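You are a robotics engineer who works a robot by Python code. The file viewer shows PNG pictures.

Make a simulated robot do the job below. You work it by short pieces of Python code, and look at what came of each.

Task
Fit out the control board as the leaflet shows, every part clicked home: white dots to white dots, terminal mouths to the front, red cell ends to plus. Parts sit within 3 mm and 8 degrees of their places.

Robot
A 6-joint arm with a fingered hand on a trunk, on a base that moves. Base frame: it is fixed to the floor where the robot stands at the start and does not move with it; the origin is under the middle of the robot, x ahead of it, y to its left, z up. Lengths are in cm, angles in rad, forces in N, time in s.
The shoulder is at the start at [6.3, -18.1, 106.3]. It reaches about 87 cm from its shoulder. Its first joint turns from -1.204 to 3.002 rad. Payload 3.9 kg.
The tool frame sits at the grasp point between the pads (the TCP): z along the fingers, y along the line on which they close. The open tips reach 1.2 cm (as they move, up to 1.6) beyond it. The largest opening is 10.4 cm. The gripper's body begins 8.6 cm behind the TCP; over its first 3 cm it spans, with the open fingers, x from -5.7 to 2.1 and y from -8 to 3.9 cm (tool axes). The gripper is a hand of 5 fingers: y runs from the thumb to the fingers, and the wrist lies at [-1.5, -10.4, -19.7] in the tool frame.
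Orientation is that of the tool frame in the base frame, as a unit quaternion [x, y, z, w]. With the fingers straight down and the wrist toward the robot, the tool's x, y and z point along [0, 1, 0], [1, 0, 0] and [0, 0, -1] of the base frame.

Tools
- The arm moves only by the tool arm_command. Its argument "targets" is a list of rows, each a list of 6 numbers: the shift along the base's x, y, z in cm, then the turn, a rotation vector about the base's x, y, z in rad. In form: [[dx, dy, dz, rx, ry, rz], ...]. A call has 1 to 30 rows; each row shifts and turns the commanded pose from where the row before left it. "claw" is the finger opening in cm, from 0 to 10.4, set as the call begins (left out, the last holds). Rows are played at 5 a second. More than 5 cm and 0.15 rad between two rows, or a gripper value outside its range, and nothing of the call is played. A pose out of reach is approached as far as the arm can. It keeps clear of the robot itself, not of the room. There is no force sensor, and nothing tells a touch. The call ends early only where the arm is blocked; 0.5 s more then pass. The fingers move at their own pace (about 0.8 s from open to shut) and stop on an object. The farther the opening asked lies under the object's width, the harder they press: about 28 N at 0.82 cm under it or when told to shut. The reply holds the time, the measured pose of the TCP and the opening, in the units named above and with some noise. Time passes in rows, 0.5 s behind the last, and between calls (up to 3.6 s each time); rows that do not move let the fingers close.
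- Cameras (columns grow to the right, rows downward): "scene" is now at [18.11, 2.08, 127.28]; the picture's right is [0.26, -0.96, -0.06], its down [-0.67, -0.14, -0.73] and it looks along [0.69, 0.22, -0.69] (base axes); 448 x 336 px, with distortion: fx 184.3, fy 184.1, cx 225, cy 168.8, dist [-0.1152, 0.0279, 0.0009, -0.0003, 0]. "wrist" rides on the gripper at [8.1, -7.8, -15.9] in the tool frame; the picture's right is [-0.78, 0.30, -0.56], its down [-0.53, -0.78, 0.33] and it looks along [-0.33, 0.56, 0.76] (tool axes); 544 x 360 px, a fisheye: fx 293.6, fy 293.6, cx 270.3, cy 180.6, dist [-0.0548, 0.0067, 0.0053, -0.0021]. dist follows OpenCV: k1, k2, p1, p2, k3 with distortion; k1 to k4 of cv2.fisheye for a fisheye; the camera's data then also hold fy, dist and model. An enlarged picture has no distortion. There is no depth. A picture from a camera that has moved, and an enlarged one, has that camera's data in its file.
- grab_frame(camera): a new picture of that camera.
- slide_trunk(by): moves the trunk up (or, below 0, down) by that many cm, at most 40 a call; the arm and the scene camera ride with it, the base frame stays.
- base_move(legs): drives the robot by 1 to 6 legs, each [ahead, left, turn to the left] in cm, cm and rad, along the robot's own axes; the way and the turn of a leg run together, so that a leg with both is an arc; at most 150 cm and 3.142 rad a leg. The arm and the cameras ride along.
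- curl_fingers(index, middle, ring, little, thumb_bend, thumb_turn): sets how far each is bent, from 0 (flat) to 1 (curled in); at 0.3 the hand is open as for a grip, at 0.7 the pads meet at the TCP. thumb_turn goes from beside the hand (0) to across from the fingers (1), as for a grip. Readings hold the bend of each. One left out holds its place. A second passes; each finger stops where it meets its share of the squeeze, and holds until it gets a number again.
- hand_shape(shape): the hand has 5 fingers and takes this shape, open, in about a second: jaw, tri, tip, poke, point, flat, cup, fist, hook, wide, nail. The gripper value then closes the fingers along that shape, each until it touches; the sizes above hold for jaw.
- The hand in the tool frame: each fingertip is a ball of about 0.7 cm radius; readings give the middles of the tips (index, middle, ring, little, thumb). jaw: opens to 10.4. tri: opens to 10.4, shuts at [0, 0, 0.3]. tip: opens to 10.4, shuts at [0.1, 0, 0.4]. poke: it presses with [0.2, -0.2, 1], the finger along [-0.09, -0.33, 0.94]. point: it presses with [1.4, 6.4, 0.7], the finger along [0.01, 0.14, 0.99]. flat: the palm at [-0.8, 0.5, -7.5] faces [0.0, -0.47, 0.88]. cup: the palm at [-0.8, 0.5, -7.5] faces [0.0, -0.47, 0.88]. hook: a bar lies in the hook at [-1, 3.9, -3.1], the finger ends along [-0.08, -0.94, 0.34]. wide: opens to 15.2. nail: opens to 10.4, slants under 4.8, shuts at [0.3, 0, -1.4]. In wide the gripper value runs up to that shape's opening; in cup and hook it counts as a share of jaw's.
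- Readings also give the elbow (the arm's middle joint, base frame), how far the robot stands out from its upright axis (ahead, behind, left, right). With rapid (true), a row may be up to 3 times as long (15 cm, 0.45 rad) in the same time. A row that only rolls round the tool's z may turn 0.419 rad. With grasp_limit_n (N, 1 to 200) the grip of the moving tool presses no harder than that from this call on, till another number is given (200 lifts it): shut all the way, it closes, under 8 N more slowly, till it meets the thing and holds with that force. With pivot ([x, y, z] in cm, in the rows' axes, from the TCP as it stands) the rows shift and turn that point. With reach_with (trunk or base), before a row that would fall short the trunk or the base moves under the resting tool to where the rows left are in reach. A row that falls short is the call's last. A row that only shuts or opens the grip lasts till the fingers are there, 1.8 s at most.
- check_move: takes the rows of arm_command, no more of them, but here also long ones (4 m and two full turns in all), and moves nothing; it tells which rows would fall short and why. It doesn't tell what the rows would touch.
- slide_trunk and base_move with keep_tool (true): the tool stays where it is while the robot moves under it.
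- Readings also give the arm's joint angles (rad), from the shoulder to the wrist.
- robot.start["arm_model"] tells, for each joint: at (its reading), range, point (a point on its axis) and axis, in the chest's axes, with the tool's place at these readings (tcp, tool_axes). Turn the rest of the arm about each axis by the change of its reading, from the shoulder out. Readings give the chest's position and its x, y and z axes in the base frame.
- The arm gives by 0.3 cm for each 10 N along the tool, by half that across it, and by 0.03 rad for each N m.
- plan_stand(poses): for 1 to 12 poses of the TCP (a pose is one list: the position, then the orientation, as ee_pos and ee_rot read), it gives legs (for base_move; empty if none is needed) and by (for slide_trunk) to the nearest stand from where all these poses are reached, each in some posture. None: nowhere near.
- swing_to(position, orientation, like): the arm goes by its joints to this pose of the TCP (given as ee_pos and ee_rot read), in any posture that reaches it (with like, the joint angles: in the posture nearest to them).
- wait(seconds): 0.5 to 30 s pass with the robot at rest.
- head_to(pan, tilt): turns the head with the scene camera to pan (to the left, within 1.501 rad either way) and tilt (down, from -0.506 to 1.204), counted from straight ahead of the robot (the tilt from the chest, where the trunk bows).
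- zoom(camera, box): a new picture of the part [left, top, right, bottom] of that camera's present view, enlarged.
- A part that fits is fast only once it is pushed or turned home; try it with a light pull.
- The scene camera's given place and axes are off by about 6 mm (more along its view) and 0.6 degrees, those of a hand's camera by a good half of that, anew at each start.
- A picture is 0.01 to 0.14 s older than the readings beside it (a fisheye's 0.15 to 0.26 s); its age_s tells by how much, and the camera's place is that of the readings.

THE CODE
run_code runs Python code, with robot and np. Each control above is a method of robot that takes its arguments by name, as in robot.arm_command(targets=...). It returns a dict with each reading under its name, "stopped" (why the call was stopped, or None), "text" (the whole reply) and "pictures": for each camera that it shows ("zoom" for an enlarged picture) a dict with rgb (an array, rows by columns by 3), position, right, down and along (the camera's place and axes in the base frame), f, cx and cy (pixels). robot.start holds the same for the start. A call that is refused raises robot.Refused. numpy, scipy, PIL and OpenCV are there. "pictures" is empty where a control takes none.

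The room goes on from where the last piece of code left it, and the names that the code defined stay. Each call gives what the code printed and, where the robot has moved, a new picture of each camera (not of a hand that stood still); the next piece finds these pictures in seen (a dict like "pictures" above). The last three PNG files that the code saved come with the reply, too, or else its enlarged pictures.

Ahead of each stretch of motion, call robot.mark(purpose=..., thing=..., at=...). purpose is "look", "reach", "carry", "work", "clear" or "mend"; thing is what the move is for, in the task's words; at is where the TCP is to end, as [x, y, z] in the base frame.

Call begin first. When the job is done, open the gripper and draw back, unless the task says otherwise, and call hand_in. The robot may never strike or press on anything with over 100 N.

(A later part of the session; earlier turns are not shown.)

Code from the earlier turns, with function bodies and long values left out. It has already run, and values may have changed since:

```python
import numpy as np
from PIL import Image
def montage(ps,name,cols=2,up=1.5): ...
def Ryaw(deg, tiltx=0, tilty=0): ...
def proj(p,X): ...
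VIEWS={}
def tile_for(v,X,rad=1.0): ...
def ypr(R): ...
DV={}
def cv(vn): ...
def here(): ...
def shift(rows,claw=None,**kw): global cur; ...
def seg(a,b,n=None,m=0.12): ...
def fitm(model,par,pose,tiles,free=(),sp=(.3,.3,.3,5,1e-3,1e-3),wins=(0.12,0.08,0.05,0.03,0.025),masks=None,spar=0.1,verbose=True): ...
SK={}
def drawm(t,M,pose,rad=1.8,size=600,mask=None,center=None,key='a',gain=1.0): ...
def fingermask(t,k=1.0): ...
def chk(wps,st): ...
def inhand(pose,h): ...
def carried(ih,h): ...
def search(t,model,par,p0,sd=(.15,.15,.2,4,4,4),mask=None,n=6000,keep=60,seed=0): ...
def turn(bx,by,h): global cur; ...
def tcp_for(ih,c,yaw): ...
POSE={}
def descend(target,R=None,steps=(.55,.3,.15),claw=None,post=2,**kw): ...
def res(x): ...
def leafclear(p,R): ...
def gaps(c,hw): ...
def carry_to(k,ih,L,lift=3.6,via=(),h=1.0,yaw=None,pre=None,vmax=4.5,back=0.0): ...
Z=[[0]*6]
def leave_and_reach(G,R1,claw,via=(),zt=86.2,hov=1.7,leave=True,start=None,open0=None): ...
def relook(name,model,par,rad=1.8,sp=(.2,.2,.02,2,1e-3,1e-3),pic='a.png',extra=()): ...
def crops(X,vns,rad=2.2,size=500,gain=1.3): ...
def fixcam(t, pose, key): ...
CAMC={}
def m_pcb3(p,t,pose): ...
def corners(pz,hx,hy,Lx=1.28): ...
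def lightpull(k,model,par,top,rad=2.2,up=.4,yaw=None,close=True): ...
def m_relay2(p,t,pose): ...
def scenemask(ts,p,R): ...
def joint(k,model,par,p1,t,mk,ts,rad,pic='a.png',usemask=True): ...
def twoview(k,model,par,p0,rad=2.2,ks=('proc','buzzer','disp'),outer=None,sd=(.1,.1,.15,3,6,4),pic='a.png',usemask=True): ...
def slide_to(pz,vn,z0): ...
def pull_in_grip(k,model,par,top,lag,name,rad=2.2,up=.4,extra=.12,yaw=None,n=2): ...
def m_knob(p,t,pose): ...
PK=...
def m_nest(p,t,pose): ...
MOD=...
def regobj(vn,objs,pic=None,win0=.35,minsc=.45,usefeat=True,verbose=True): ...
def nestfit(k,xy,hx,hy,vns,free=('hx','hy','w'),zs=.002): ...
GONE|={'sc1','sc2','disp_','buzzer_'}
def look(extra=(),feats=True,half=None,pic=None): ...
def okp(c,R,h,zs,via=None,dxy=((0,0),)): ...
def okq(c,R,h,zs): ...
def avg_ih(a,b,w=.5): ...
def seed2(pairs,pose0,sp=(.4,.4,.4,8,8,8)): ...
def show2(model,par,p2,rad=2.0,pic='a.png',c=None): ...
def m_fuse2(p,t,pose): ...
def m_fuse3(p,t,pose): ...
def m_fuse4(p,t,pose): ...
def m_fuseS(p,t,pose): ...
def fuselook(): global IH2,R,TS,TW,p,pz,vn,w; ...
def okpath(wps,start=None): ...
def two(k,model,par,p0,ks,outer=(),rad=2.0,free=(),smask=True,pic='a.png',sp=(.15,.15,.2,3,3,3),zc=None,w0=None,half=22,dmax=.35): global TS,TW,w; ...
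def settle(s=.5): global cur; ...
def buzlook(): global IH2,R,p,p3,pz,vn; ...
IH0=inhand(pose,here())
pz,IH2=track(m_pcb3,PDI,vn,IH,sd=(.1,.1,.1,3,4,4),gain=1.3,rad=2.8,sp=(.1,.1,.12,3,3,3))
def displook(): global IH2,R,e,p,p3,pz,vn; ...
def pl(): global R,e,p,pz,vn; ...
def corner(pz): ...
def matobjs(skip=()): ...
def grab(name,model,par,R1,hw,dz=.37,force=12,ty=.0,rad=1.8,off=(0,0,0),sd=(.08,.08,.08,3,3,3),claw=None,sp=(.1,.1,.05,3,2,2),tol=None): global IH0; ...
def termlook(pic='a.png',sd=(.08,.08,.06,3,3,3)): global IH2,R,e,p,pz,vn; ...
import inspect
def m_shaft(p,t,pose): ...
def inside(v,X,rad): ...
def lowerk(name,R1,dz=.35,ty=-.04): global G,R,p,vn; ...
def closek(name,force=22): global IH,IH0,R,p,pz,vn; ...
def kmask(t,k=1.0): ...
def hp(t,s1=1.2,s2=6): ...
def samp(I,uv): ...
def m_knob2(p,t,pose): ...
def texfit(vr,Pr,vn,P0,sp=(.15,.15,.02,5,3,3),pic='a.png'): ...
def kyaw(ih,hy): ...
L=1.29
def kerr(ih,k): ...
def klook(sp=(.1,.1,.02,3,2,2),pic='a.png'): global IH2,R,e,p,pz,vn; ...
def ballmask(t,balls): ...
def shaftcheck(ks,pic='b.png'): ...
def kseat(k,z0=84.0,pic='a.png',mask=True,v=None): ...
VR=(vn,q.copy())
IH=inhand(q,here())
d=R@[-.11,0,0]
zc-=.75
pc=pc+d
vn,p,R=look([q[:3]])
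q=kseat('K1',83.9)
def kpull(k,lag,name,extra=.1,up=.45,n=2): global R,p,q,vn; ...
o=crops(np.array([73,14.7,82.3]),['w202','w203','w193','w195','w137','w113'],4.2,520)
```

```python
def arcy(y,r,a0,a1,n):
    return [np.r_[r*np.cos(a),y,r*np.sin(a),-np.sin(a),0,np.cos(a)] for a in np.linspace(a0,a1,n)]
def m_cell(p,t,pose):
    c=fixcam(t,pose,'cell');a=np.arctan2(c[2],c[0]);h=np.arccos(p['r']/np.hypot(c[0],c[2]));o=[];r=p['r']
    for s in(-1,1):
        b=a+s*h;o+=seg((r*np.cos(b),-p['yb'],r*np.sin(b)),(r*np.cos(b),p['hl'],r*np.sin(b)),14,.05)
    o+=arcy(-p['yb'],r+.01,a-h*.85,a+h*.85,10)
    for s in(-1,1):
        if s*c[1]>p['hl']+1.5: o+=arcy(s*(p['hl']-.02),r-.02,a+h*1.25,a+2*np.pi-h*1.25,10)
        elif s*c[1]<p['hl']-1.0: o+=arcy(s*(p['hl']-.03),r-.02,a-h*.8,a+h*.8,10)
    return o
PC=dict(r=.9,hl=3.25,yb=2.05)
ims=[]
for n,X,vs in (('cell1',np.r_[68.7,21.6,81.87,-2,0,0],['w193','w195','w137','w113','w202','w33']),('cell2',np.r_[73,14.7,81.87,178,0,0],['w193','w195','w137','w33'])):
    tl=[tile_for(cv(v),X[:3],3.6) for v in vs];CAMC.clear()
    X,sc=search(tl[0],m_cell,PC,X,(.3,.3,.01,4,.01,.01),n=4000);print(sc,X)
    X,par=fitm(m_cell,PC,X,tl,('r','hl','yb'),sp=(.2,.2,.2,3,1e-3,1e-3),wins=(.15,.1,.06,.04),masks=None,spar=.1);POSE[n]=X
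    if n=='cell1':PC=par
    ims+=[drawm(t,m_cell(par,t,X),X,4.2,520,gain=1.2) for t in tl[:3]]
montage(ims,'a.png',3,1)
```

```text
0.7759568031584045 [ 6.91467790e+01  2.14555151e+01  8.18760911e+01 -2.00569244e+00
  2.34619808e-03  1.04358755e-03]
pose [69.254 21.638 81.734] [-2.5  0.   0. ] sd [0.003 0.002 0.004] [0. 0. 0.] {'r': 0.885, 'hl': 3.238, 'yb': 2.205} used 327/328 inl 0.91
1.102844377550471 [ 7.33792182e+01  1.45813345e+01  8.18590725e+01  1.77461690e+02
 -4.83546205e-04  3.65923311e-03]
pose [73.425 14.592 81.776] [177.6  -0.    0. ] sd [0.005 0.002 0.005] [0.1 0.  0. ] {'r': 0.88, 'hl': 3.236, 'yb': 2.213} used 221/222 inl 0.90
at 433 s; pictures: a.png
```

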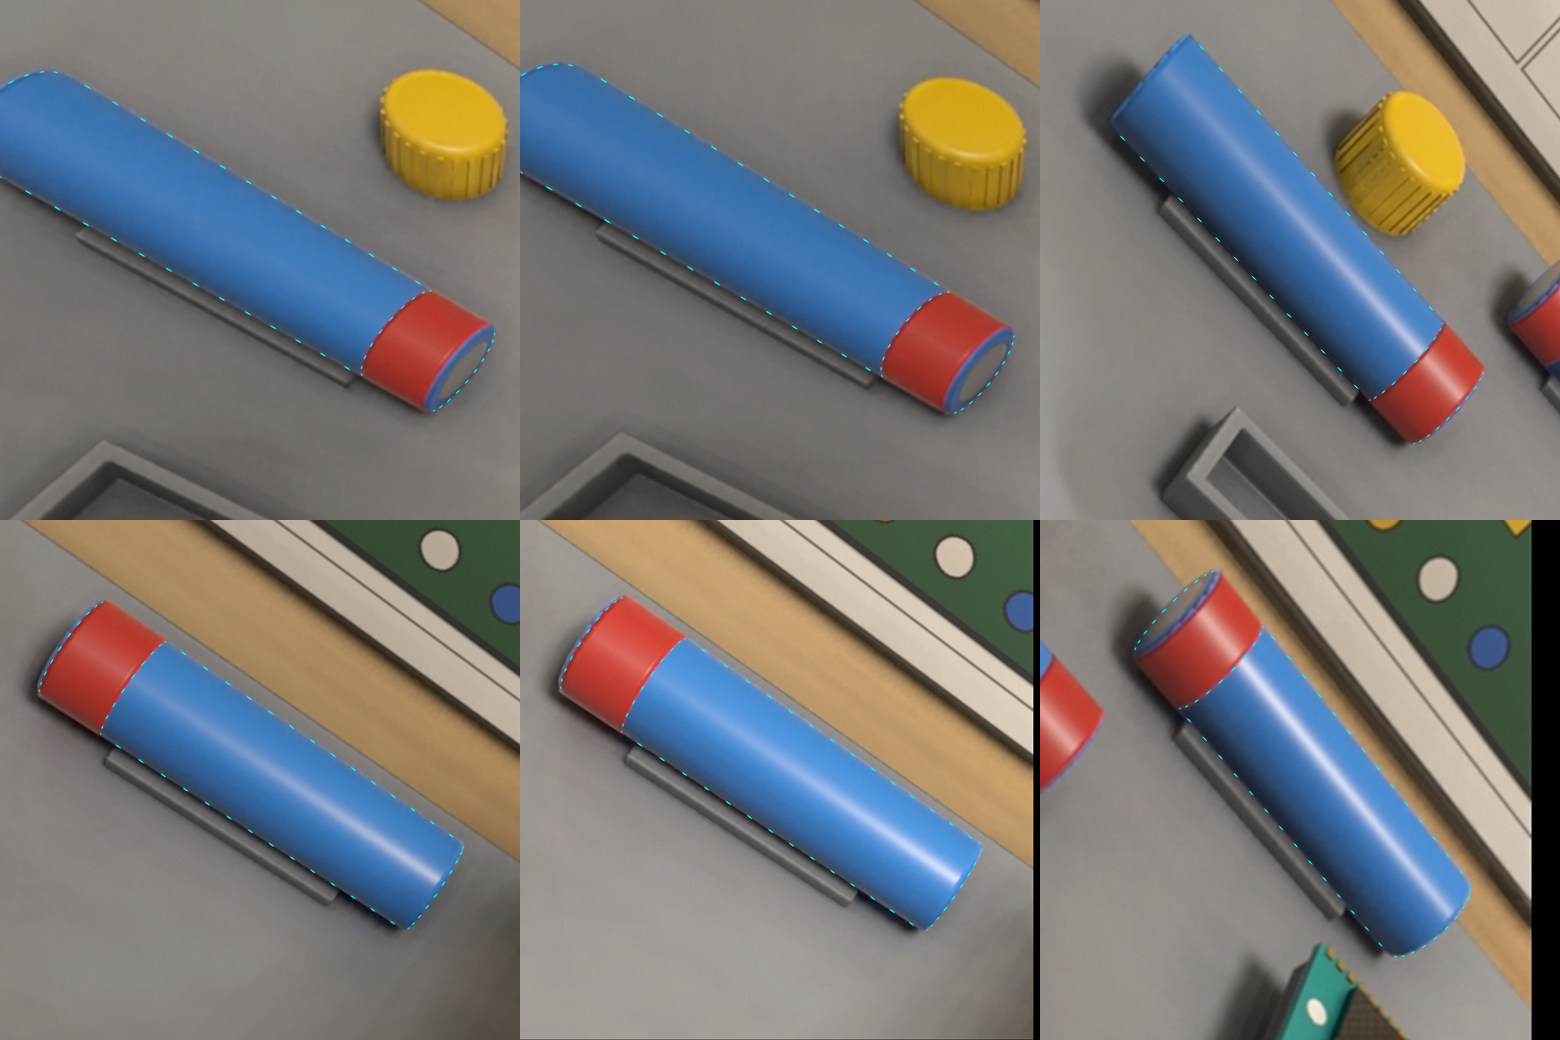

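```python
MOD['cell1']=(m_cell,PC);MOD['cell2']=(m_cell,PC)
def kgrasp(name,R1,tx=.16,ty=-.02,tz=-.27): return POSE[name][:3]-R1@[tx,ty,tz]
R1=Ryaw(45);G=kgrasp('kyellow',R1);print(leafclear(G,R1).round(1))
robot.mark(purpose='reach',thing='yellow knob',at=G.tolist())
leave_and_reach(G,R1,2.6,hov=1.7,zt=86.2);settle()
SKIP={'kyellow'};pz=relook('kyellow',m_knob,PK,sp=(.2,.2,.02,1e-3,1e-3,1e-3))
```

```text
[ 4.6  1.6  1.8  2.4  4.8  2.8  4.3  2.9  3.5  2.8  5.2  6.5  8.5 14.7
 20. ]
t 437.3 ee [73.07, 21.53, 84.02] [44.72  0.21  0.09] w 2.53 tips [-0.08, 2.18, 0.38] [0.07, -2.03, 0.36]
  q [ 0.38  0.83  0.    1.15  1.11 -1.08 -0.6 ]
w213 dv [0.1  0.05 0.06] [-3.3 -1.4 -1.5] kwhite 0.03 kblue 0.02 cell1 0.01 cell2 0.01 nlong 0.00 nA 0.02 nDi 0.01 nR1 0.02 nC 0.00 nD 0.02 sbuz 0.03 sterm1 0.02 | tcp [73.268 21.12  83.892] [45.01 -0.09 -0.21]
pose [73.089 21.103 82.235] [-1.2  0.   0. ] sd [0.01  0.002 0.016] [0. 0. 0.] {} used 32/40 inl 0.91
  moved [ 0.   -0.01  0.01 -1.55] score 0.95
at 438 s; pictures: scene, wrist, a.png
```

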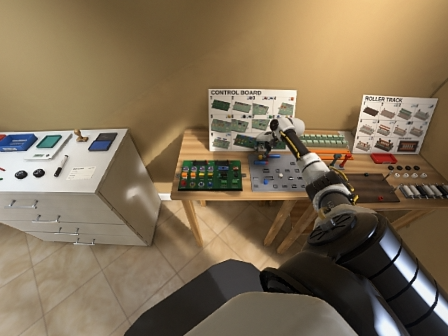

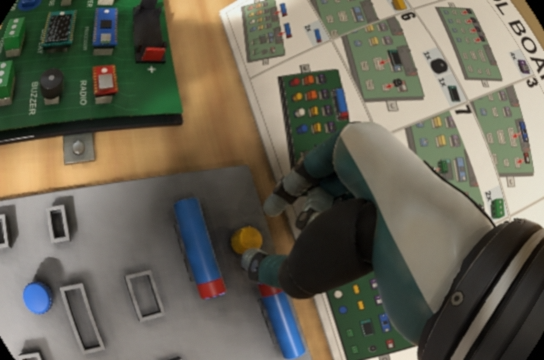

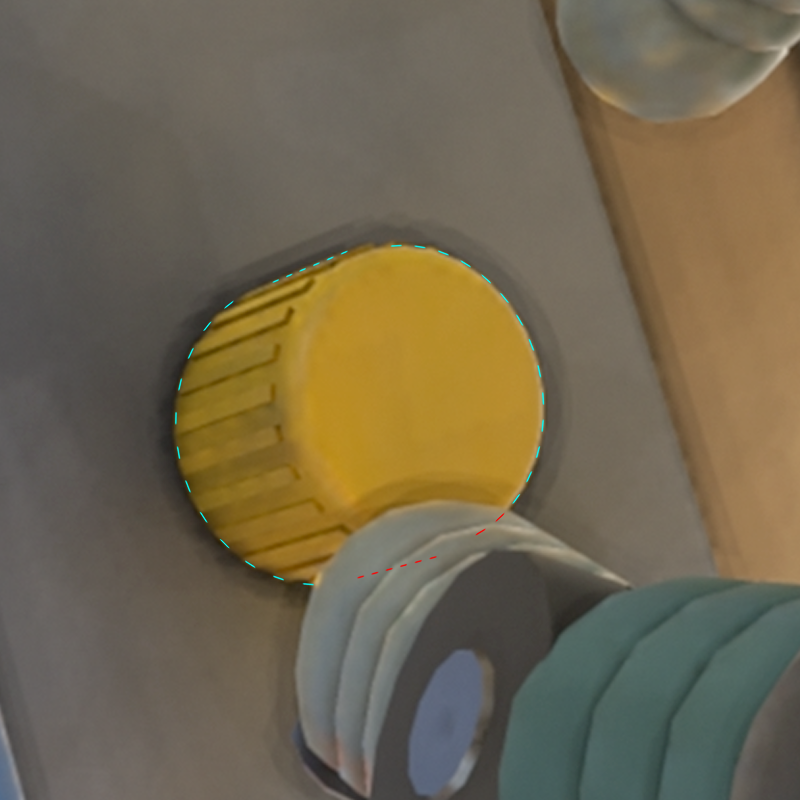

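```python
def lowerk(name,R1,tx=.17,ty=-.0,tz=-.27):
    global vn,p,R,G,VR
    pose=POSE[name];G=kgrasp(name,R1,tx,ty,tz)
    descend(G,R1,(.3,.3,.25,.15),post=1);settle()
    vn,p,R=look([pose[:3]]);t=tile_for(cv(vn),pose[:3],1.8);mk=fingermask(t)
    pz,_=fitm(m_knob,PK,pose,[t],sp=(.1,.1,.005,1e-3,1e-3,1e-3),wins=(.07,.04,.03),masks=[mk]);print('  moved',(pz-pose)[:3].round(2));POSE[name]=pz;VR=(vn,pz.copy())
    gaps(pz[:3]-[0,0,.35],.94);print('  knob top in tool',(R.T@(pz[:3]-p)).round(3))
    Image.fromarray(drawm(t,m_knob(PK,t,pz),pz,2.4,800,mask=mk,gain=1.3)).save('a.png')
lowerk('kyellow',R1)
```

```text
t 439.5 ee [72.99, 21.34, 82.13] [44.72  0.21  0.09] w 2.53 tips [-0.08, 2.18, 0.38] [0.07, -2.03, 0.36]
w214 dv [-0.06  0.14 -0.07] [-0.5 -1.3 -1.6] kwhite 0.03 kblue 0.02 cell1 0.01 cell2 0.01 nlong 0.00 nA 0.02 nDi 0.01 nR1 0.02 nC 0.02 sbuz 0.03 sterm1 0.03 | tcp [73.225 20.987 81.943] [45.   -0.15 -0.21]
pose [73.102 21.103 82.237] [-1.2  0.   0. ] sd [0.005 0.002 0.005] [0. 0. 0.] {} used 38/40 inl 0.82
  moved [ 0.01 -0.    0.  ]
  part in tool [ 0.17 -0.01  0.06] gap index 0.55 thumb 0.33
  knob top in tool [ 0.167 -0.005 -0.295]
at 440 s; pictures: scene, wrist, a.png
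```

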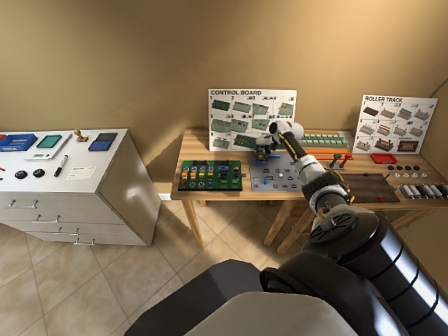

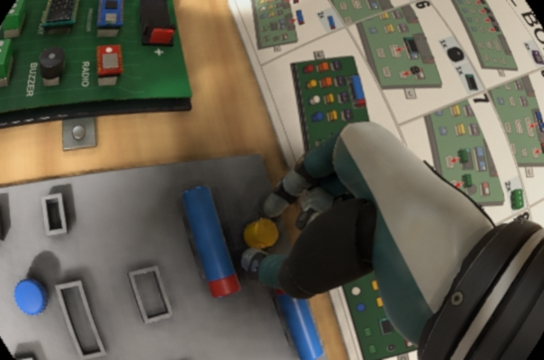

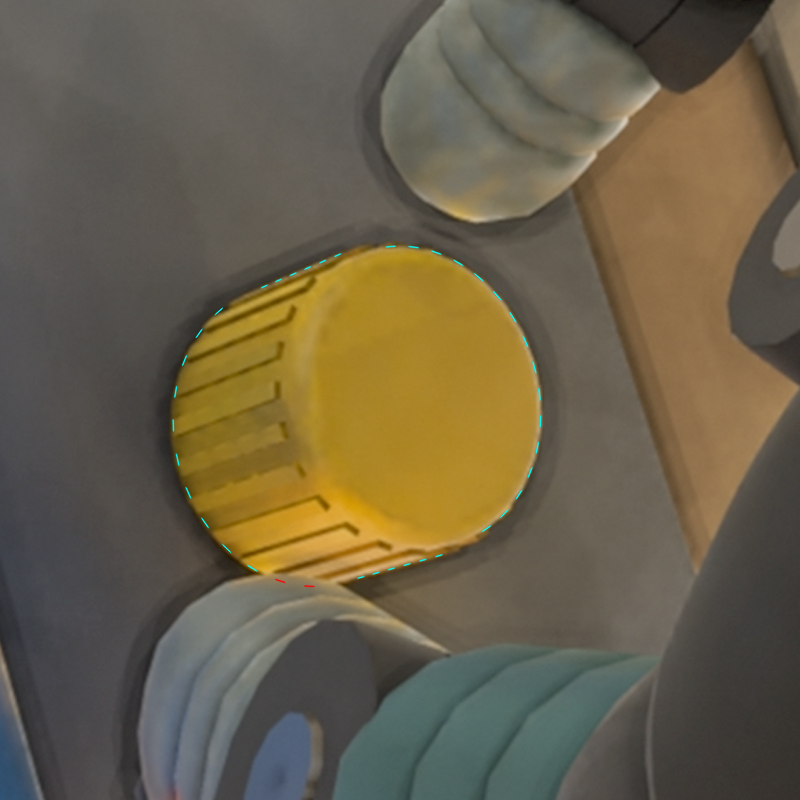

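```python
def closek(name,force=15):
    global IH,IH0,vn,p,R,pz
    pose=POSE[name];IH0=inhand(pose,here());shift(Z,claw=0,grasp_limit_n=force);GONE.add(name)
    vn,p,R=look([pose[:3]]);t=tile_for(cv(vn),pose[:3],1.8)
    P0,sc=search(t,m_knob2,PK,pose,(.1,.1,.005,.01,.01,.01),kmask(t),n=1500)
    best=None
    for dy in(0,-5,5):
        P=P0.copy();P[3]+=dy;x=texfit(VR[0],VR[1],vn,P,pic=None)
        s=np.abs(x[4:]).sum()
        if best is None or s<best[0]-.3:best=(s,x)
    pz=texfit(VR[0],VR[1],vn,best[1],sp=(.15,.15,.005,5,3,3));IH=inhand(pz,here());print('  in hand',IH[0].round(3),'moved',(IH[0]-IH0[0]).round(3))
closek('kyellow')
```

```text
t 441.3 ee [72.99, 21.31, 82.16] [44.72  0.21  0.09] w 1.07 tips [0.14, 1.25, 0.36] [0.06, -1.4, 0.28]
w215 dv [-0.05  0.15 -0.07] [-0.4 -1.3 -1.5] kwhite 0.04 kblue 0.02 cell1 0.01 cell2 0.01 nlong 0.02 nA 0.02 nDi 0.01 nR1 0.02 nC 0.02 sbuz 0.03 sterm1 0.03 | tcp [73.236 20.977 81.979] [45.   -0.18 -0.19]
  tex ncc 0.97 n 3277 [73.094 21.068 82.241] [-0.2 -0.2  0.1]
  tex ncc 0.93 n 3492 [73.08  21.059 82.241] [-0.7  0.3 -1. ]
  tex ncc 0.97 n 3062 [73.102 21.076 82.242] [ 0.4 -0.6  0.7]
  tex ncc 0.97 n 3217 [73.095 21.069 82.241] [-0.  -0.2  0.2]
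  in hand [ 0.163 -0.035 -0.263] moved [-0.003 -0.03   0.032]
at 441 s; pictures: scene, wrist, a.png
```

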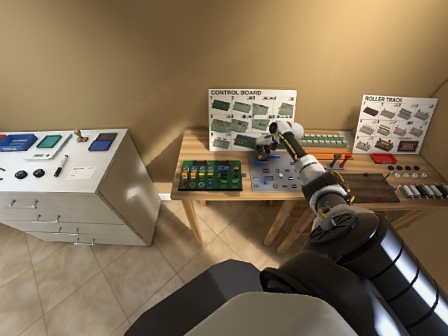

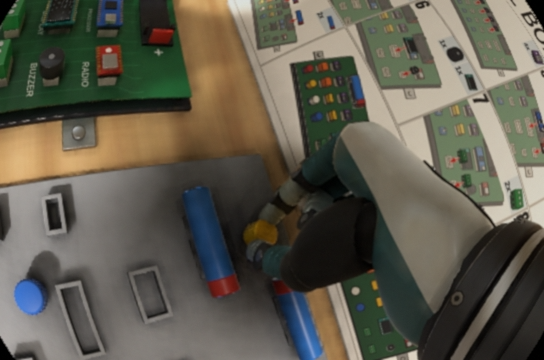

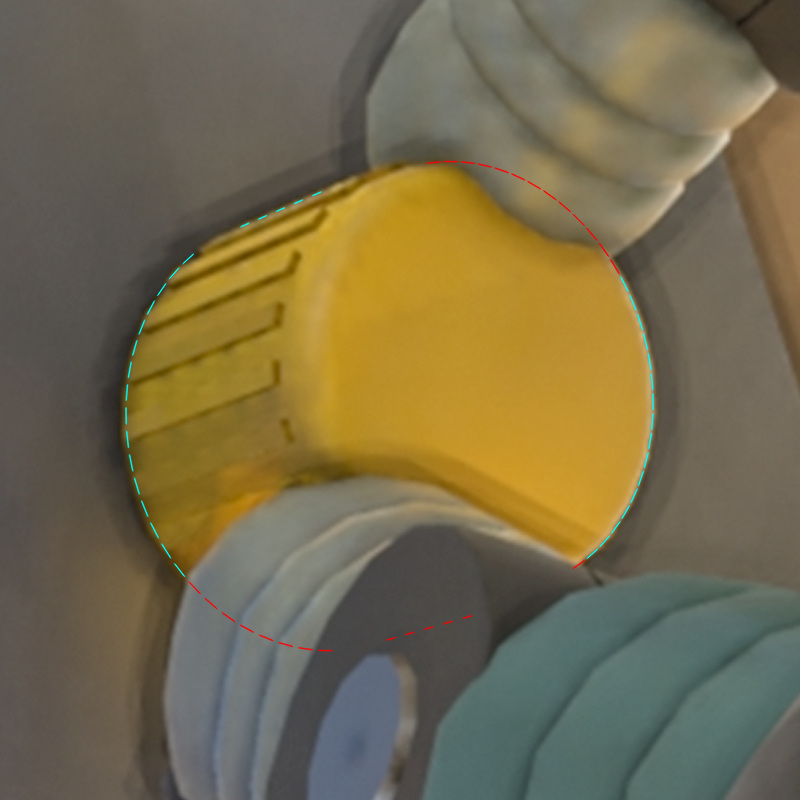

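```python
KK='K2';KY=kyaw(IH,45);Z0=IH[0][2]
tp,tR=tcp_for(IH,SK[KK][:3]+[0,0,L+.6],KY);print(tp,ypr(tR))
robot.mark(purpose='carry',thing='yellow knob',at=(tp-[0,0,1.4]).tolist())
carry_to(KK,IH,L,lift=4.2,h=.6,yaw=KY,back=.8);settle();zc=None;klook()
```

```text
[58.01170526 53.28660348 85.11818773] [45.   -0.34  0.05]
t 445.3 ee [57.72, 53.71, 85.15] [44.71  0.29  0.49] w 1.01 tips [0.14, 1.25, 0.36] [0.1, -1.39, 0.25]
  q [ 0.31 -0.01  0.    1.72  0.13 -1.37 -0.2 ]
w216 n 5 rms 0.003 max 0.008 dv [-0.05  0.3   0.02] [ 0.6 -1.3 -1.1]
  map tcp [57.898 53.313 84.975] [45.01 -0.15  0.39]
  tex ncc 0.75 n 3120 [57.729 53.484 85.233] [-0.8 -0.2  1.1]
  in hand [ 0.241  0.003 -0.257] moved [0.078 0.038 0.005] [1.  0.2 0.8]
  bore mouth to shaft top [ 0.166 -0.102 -0.453] tilt [-0.2  1.1] top z 85.23
at 446 s; pictures: scene, wrist, a.png
```

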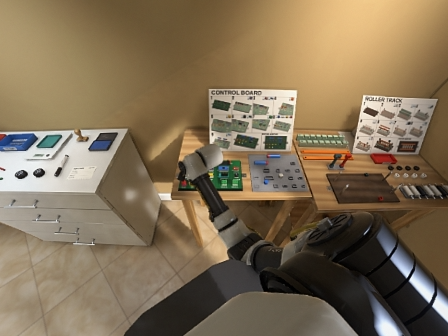

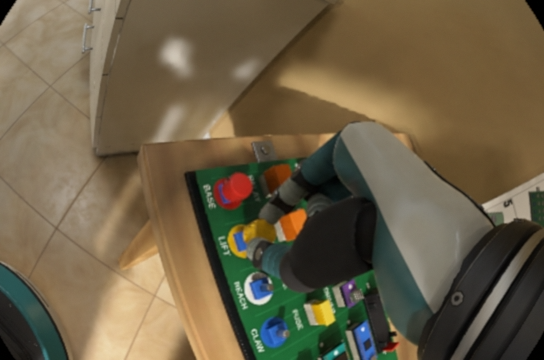

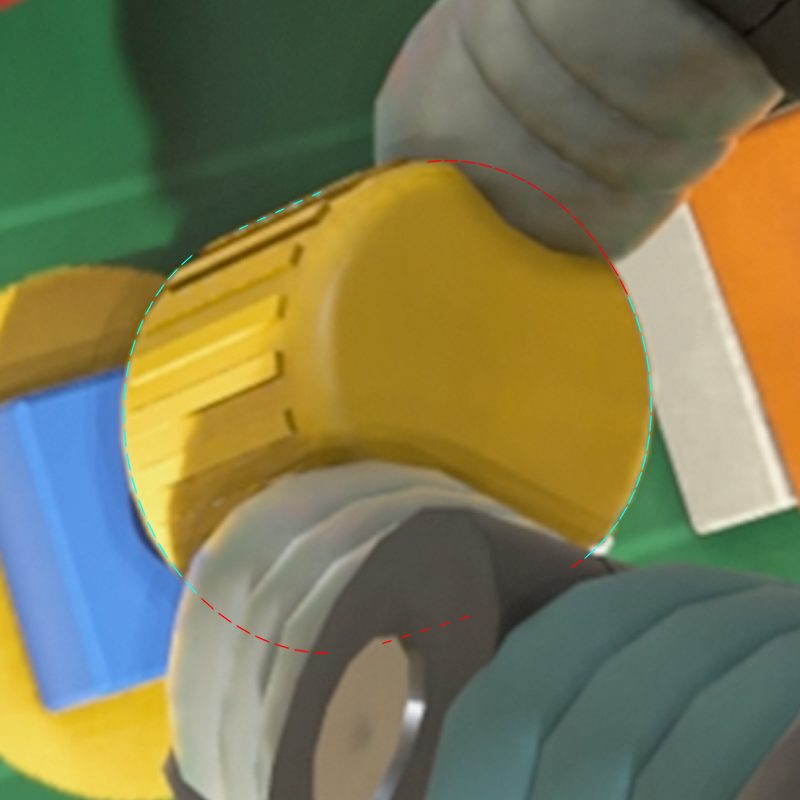

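```python
shaftcheck(['K2','K3','K4'],None)
IH=inhand(slide_to(pz,vn,Z0),here());e=kerr(IH,KK);p,R=here();c=R@[-.02,0,0]
robot.mark(purpose='carry',thing='yellow knob',at=(p+[e[0],e[1],-1.3]).tolist())
shift([[e[0]+c[0],e[1]+c[1],e[2]+.16]]+Z);settle();klook()
```

```text
K2 seen off by [ 0.002 -0.002]
  K3 seen off by [ 0.    -0.006]
  K4 seen off by [-0.003 -0.001]
  slid -0.01 along the view
  bore mouth to shaft top [ 0.169 -0.102 -0.458] tilt [-0.2  1.1] top z 85.24
t 446.5 ee [57.82, 53.56, 84.81] [44.71  0.29  0.49] w 1.02 tips [0.14, 1.25, 0.36] [0.1, -1.39, 0.25]
w217 n 6 rms 0.004 max 0.009 dv [0.07 0.23 0.02] [ 0.3 -1.   0. ]
  map tcp [58.068 53.18  84.63 ] [45.02 -0.24  0.46]
  tex ncc 0.72 n 3371 [57.906 53.354 84.896] [-0.7 -0.3  1.6]
  in hand [ 0.238  0.011 -0.265] moved [-0.005  0.011 -0.003] [ 0.6  0.3 -0.2]
  bore mouth to shaft top [ 0.     0.031 -0.116] tilt [-0.3  1.6] top z 84.90
at 447 s; pictures: scene, wrist, a.png
```

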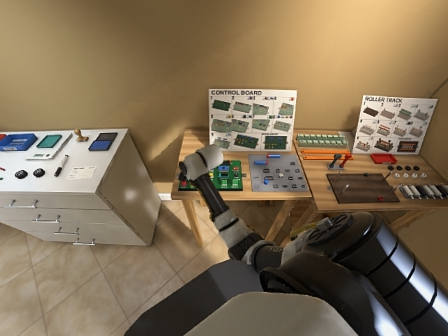

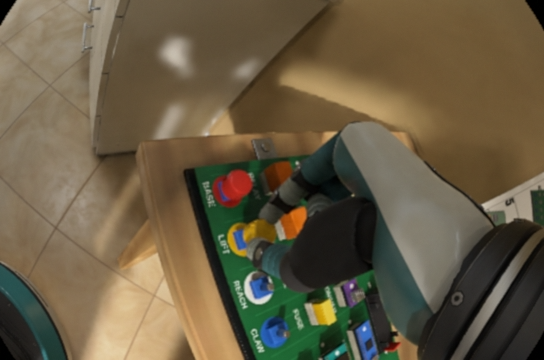

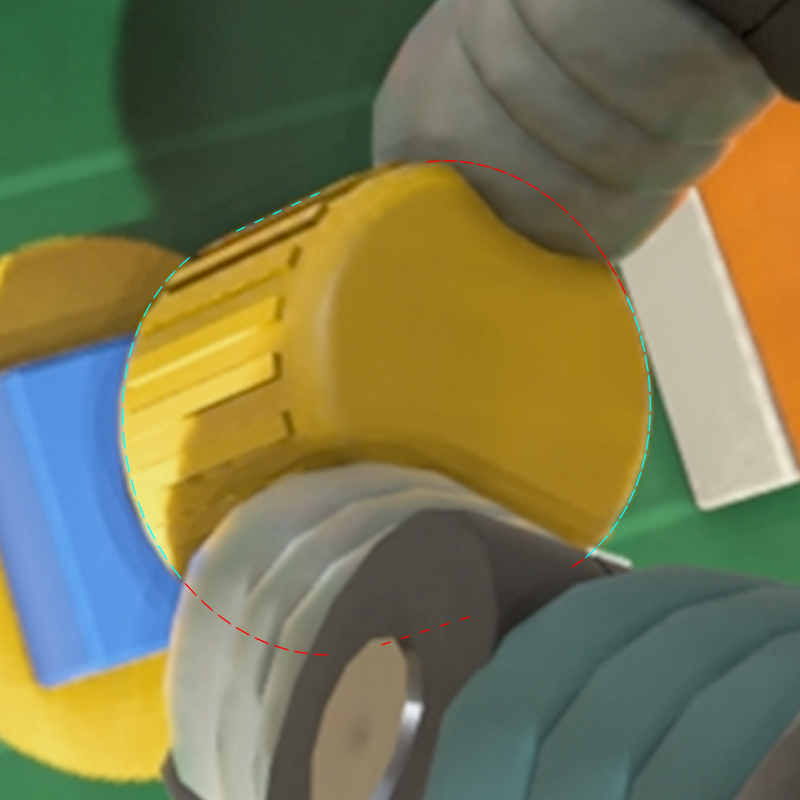

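```python
IH=IH2;p,R=here();zc=p[2]-.6;pc=p+[e[0],e[1],0]
shift([[e[0],e[1],-.12],[0,0,-.16],[0,0,-.16],[0,0,-.16]]+Z);settle();klook(sp=(.05,.05,.05,3,2,2));print('hand off in tool',(R.T@(p-pc))[:2].round(3))
```

```text
t 448.4 ee [57.91, 53.59, 84.18] [44.71  0.29  0.49] w 0.97 tips [0.14, 1.25, 0.36] [0.1, -1.39, 0.25]
w218 n 6 rms 0.005 max 0.012 dv [0.08 0.23 0.05] [ 0.6 -0.8  0.7]
  map tcp [58.143 53.131 84.053] [45.03 -0.17  0.44]
lag 0.02
  tex ncc 0.13 n 3363 [57.952 53.235 84.25 ] [0.  1.1 3.8]
  in hand [ 0.21  -0.06  -0.197] moved [-0.029 -0.071  0.068] [ 0.5  2.6 -0.6]
  bore mouth to shaft top [0.005 0.118 0.527] tilt [1.1 3.8] top z 84.25
hand off in tool [-0.111 -0.008]
at 449 s; pictures: scene, wrist, a.png
```

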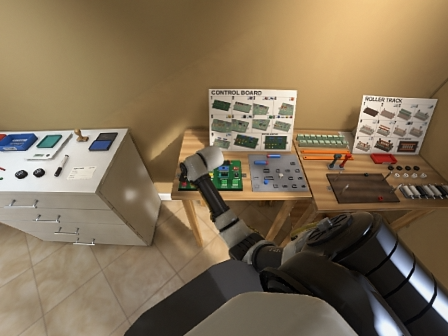

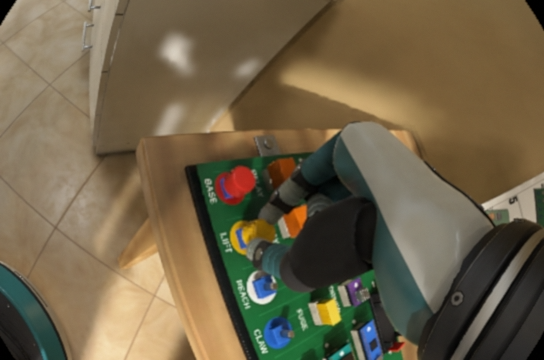

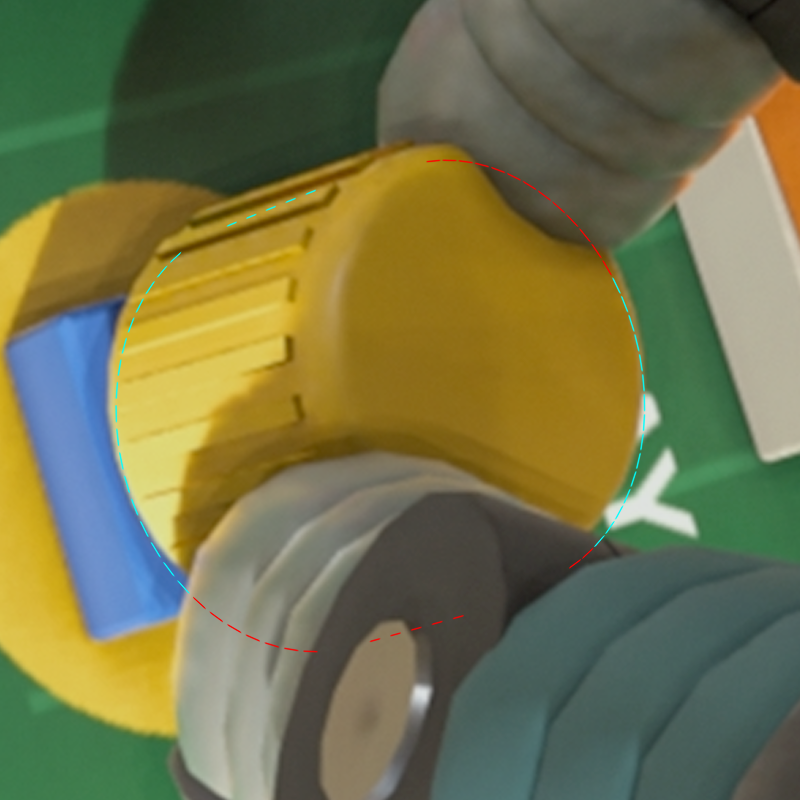

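```python
def krefit(P,sd=(.07,.07,.02,.01,4,4),vr=None,pic='a.png',sp=(.1,.1,.03,5,5,5)):
    vr=vr or VR;t=tile_for(cv(vn),P[:3],1.8);CAMC.clear()
    P1,sc=search(t,m_knob2,PK,P,sd,kmask(t),n=3000);print('  search',P1.round(2),round(sc,2))
    x=texfit(vr[0],vr[1],vn,P1,sp=sp,pic=pic);return x
pz=krefit(carried(IH,here()));IH2=inhand(pz,here());print(IH2[0]);e=kerr(IH2,KK);print('top off axis',(pz-SK[KK])[:2])
```

```text
search [57.89 53.31 84.31 -0.65  2.46  1.72] 0.76
  tex ncc 0.51 n 3509 [57.908 53.289 84.283] [-0.3  3.7  1.5]
[ 0.27871662 -0.05297519 -0.22950137]
  bore mouth to shaft top [-0.005  0.004  0.494] tilt [3.7 1.5] top z 84.28
top off axis [ 0.0382565  -0.08824844]
at 449 s; pictures: a.png
```

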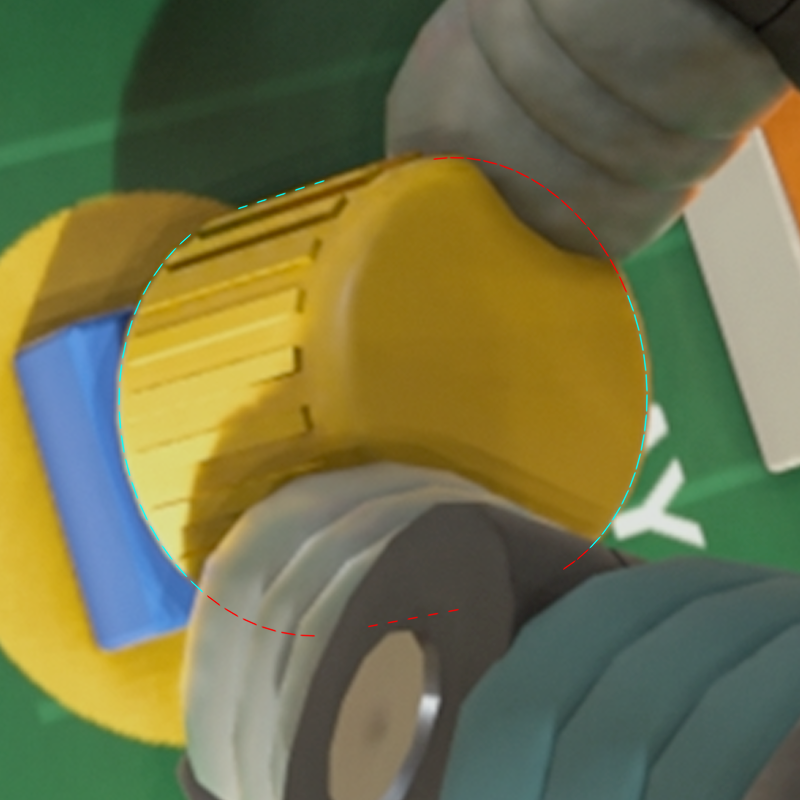

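```python
p,R=here();d=np.r_[(SK[KK]-pz)[:2],0]+R@[.05,0,0]
robot.mark(purpose='work',thing='yellow knob',at=(p+d+[0,0,-.35]).tolist())
shift([[d[0],d[1],0],[0,0,-.2],[0,0,-.2],[0,0,-.25],[0,0,-.25]]+Z,claw=0,grasp_limit_n=18);zc=p[2]-.9;pc=p+d;settle()
vn,p,R=look([SK[KK][:3]+[0,0,.4]]);lag=p[2]-zc;print('lag %.2f'%lag,'hand off in tool',(R.T@(p-pc))[:2].round(3));q=kseat(KK,84.0);print('in tool',(R.T@(q[:3]-p)).round(3))
```

```text
t 450.2 ee [57.85, 53.82, 83.86] [ 4.482e+01 -3.000e-02  9.800e-01] w 0.89 tips [0.1, 1.06, 0.42] [-0.18, -1.43, 0.25]
w219 n 6 rms 0.005 max 0.010 dv [ 0.1   0.23 -0.1 ] [ 0.1 -0.8 -0.7]
  map tcp [58.025 53.319 83.712] [45.13 -0.47  0.7 ]
lag 0.56 hand off in tool [0.076 0.009]
pose [57.87  53.375 83.972] [-0.  -0.5  0.2] sd [0.004 0.004 0.01 ] [0.  0.3 0.5] {} used 38/64 inl 0.92
  K2 knob top 83.972 bottom above base 0.191 score 0.71
in tool [ 0.151 -0.065 -0.261]
at 451 s; pictures: scene, wrist, a.png
```

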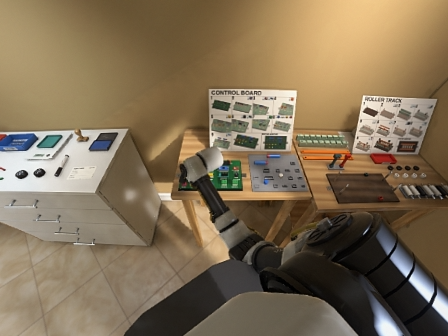

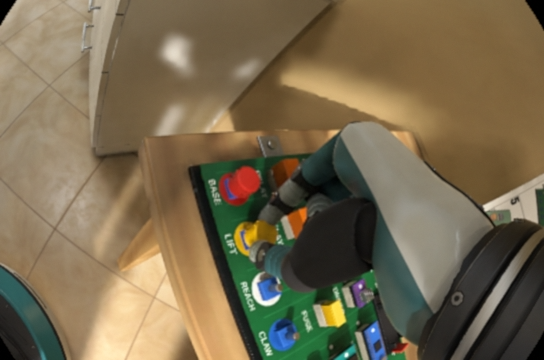

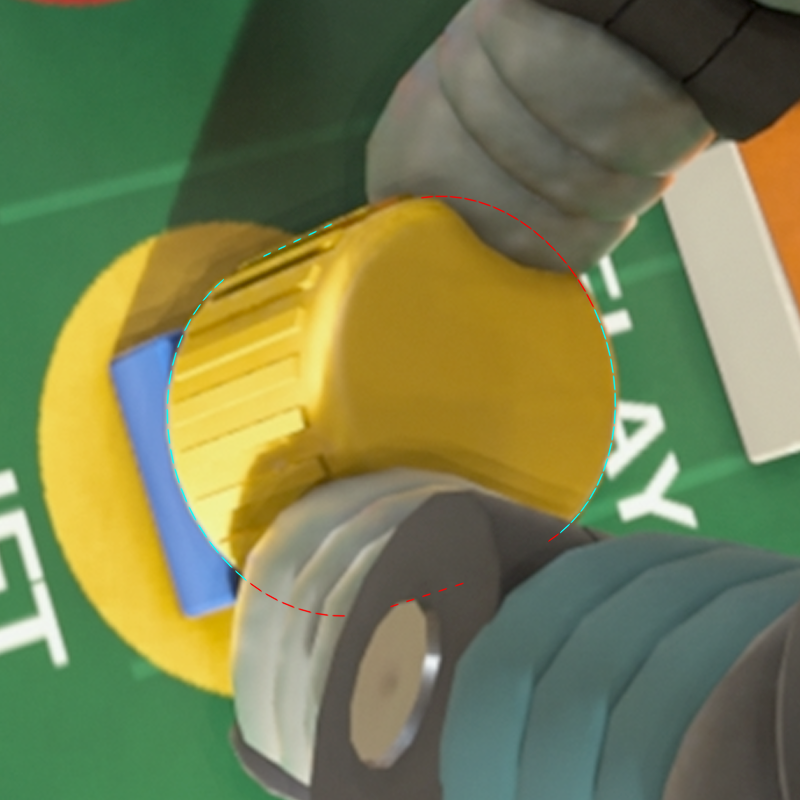

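```python
q=kpull('K2',lag,'yellow knob',extra=.18)
```

```text
t 451.6 ee [57.88, 53.78, 83.87] [44.97  0.2   0.7 ] w 0.94 tips [0.1, 1.06, 0.42] [-0.12, -1.41, 0.28]
t 453.5 ee [57.96, 53.44, 84.32] [44.71  0.25  0.6 ] w 0.85 tips [-0.04, 1.32, 0.49] [0.09, -1.54, 0.43]
w220 n 6 rms 0.004 max 0.010 dv [0.09 0.32 0.04] [ 0.6 -0.6 -0.8]
  map tcp [58.07  53.171 84.102] [45.04 -0.19  0.43]
  hand rose 0.39
pose [57.869 53.376 83.982] [ 0.  -1.   0.5] sd [0.004 0.003 0.011] [0.  0.3 0.5] {} used 39/64 inl 0.82
  K2 knob top 83.982 bottom above base 0.202 score 0.71
at 453 s; pictures: scene, wrist, c.png
```

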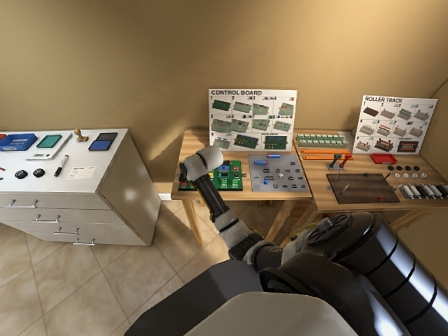

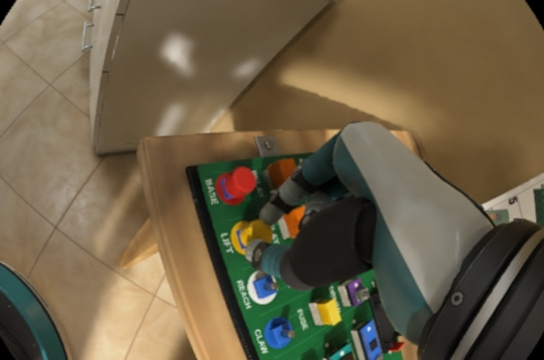

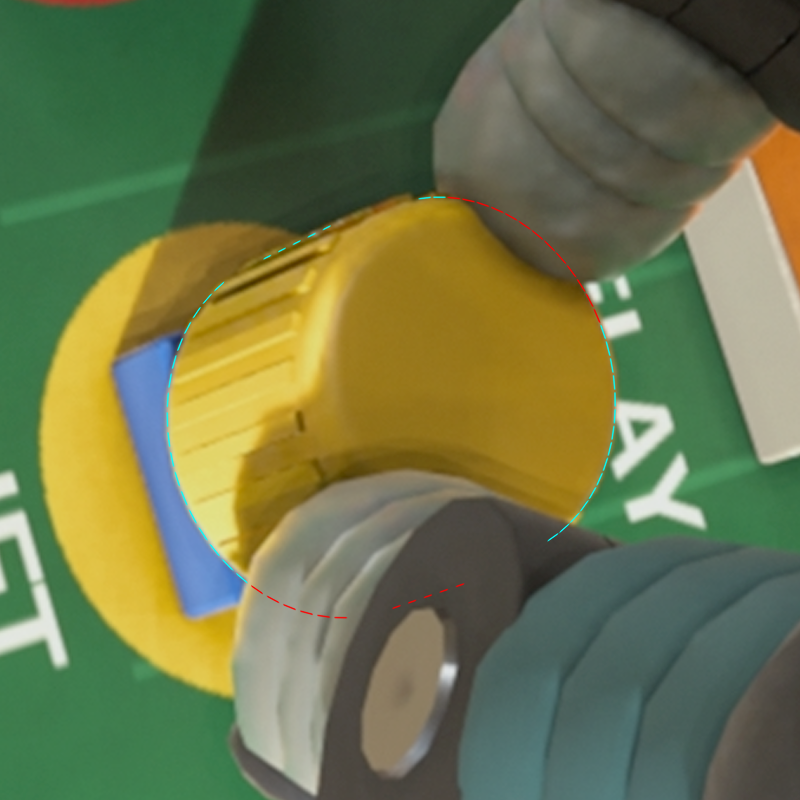

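```python
POSE['K2']=q.copy()
vns=[v for v in VIEWS if VIEWS[v]['cam']=='wrist' and v in DV]
for k,X in (('H1',np.array([70.1,50.5,82.8])),('H2',np.array([69.6,40,82.8]))):
    o=[]
    for v in vns:
        try:t=tile_for(cv(v),X,4)
        except Exception: continue
        if t is None: continue
        uv=proj(t,X)[0];h,w=t['rgb'].shape[:2];d=(X-t['position'])@t['along'];m=min(uv[0],uv[1],w-uv[0],h-uv[1])/t['f']*d
        if m>2.8:o.append((v,round(float(m),1),np.round(t['position']-X,0).astype(int).tolist()))
    print(k,o)
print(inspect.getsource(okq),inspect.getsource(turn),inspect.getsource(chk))
```

```text
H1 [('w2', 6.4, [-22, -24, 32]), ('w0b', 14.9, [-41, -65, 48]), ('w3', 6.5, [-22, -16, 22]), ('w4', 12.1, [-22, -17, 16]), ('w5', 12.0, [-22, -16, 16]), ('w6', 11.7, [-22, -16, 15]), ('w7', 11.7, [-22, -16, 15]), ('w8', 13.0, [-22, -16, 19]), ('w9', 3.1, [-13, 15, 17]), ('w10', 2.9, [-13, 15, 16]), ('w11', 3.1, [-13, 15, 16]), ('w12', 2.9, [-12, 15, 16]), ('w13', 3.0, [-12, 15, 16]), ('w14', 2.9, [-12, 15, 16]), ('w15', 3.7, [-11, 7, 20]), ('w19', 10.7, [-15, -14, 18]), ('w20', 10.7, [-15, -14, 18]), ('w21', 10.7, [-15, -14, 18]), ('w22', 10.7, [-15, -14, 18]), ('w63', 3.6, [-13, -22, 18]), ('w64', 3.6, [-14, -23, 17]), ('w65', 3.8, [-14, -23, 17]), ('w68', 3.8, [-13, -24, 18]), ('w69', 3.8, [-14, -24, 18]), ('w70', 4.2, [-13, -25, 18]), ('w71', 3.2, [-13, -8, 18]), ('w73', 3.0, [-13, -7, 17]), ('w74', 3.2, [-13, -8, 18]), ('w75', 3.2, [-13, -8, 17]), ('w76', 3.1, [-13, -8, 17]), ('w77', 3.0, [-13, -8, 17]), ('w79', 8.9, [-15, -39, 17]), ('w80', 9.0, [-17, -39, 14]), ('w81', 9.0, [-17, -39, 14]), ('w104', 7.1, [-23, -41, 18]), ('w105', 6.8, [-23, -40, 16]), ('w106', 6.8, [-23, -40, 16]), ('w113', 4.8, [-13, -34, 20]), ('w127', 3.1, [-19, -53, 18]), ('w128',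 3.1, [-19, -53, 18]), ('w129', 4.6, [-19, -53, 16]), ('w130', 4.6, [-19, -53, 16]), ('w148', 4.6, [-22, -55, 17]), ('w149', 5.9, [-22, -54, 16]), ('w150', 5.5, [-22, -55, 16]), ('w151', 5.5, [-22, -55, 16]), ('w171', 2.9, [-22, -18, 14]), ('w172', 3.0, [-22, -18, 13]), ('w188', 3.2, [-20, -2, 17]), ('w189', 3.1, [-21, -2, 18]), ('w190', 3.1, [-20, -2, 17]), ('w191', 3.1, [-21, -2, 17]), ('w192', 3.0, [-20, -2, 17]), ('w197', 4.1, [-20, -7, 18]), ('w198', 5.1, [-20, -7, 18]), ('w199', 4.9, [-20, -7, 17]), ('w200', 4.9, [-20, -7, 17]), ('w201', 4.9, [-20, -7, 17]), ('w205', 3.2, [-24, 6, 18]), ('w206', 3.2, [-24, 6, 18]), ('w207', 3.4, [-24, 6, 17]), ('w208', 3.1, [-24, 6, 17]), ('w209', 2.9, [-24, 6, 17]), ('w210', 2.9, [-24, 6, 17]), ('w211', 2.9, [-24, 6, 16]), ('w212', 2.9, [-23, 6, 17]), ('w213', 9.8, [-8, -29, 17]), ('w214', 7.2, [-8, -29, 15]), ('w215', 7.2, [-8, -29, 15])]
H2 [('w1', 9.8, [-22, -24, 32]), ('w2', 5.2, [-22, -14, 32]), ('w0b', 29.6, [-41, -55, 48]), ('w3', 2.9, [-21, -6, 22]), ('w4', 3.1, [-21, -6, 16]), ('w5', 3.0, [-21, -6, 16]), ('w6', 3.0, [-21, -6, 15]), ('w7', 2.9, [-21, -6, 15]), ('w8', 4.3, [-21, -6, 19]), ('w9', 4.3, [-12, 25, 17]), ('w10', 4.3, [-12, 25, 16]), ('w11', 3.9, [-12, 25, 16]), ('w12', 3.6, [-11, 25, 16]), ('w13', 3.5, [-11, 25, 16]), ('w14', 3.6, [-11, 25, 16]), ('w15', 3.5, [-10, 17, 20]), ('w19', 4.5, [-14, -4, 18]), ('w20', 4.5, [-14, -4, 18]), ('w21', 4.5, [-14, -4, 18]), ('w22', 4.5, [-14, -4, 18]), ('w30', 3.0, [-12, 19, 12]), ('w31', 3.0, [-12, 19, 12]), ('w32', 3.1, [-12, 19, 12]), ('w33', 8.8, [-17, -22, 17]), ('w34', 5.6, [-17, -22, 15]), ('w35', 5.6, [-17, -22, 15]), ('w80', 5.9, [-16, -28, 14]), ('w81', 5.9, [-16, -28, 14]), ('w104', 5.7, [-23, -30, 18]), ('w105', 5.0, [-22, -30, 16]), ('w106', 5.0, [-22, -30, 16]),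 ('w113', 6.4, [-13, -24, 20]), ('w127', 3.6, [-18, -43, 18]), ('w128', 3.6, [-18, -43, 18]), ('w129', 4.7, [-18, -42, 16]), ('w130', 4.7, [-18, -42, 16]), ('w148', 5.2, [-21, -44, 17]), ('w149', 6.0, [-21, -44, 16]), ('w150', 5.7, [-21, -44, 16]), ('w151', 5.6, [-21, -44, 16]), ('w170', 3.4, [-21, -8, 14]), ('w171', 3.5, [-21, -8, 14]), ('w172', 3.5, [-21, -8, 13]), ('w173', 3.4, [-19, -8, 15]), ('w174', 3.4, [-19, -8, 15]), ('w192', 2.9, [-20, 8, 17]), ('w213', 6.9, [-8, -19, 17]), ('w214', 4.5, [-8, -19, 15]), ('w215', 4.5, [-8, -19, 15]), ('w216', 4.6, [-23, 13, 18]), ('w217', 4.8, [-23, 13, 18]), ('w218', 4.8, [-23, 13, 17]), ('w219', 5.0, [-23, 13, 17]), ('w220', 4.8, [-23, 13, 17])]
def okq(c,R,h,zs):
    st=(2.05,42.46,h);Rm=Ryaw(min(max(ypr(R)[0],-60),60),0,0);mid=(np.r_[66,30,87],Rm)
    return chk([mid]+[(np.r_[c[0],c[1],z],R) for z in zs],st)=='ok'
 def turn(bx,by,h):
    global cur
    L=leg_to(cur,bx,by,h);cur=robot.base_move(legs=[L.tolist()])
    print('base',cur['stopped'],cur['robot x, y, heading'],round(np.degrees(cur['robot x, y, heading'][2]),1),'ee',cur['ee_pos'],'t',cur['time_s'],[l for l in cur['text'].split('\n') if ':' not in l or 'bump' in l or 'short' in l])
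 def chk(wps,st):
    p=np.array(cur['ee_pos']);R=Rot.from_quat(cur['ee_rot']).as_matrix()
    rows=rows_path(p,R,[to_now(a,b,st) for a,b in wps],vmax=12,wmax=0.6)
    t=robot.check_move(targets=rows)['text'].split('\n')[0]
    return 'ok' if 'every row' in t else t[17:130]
at 453 s; pictures: none, as the robot has not moved
```

```python
montage(crops(np.array([70.1,50.5,82.8]),['w9','w15','w71','w188','w197','w63'],4.6,640,gain=2.0),'a.png',3,.85)
montage(crops(np.array([69.6,40,82.8]),['w4','w15','w20','w173','w213','w192'],4.6,640,gain=2.0),'b.png',3,.85)
```

```text
at 453 s; pictures: a.png, b.png
```

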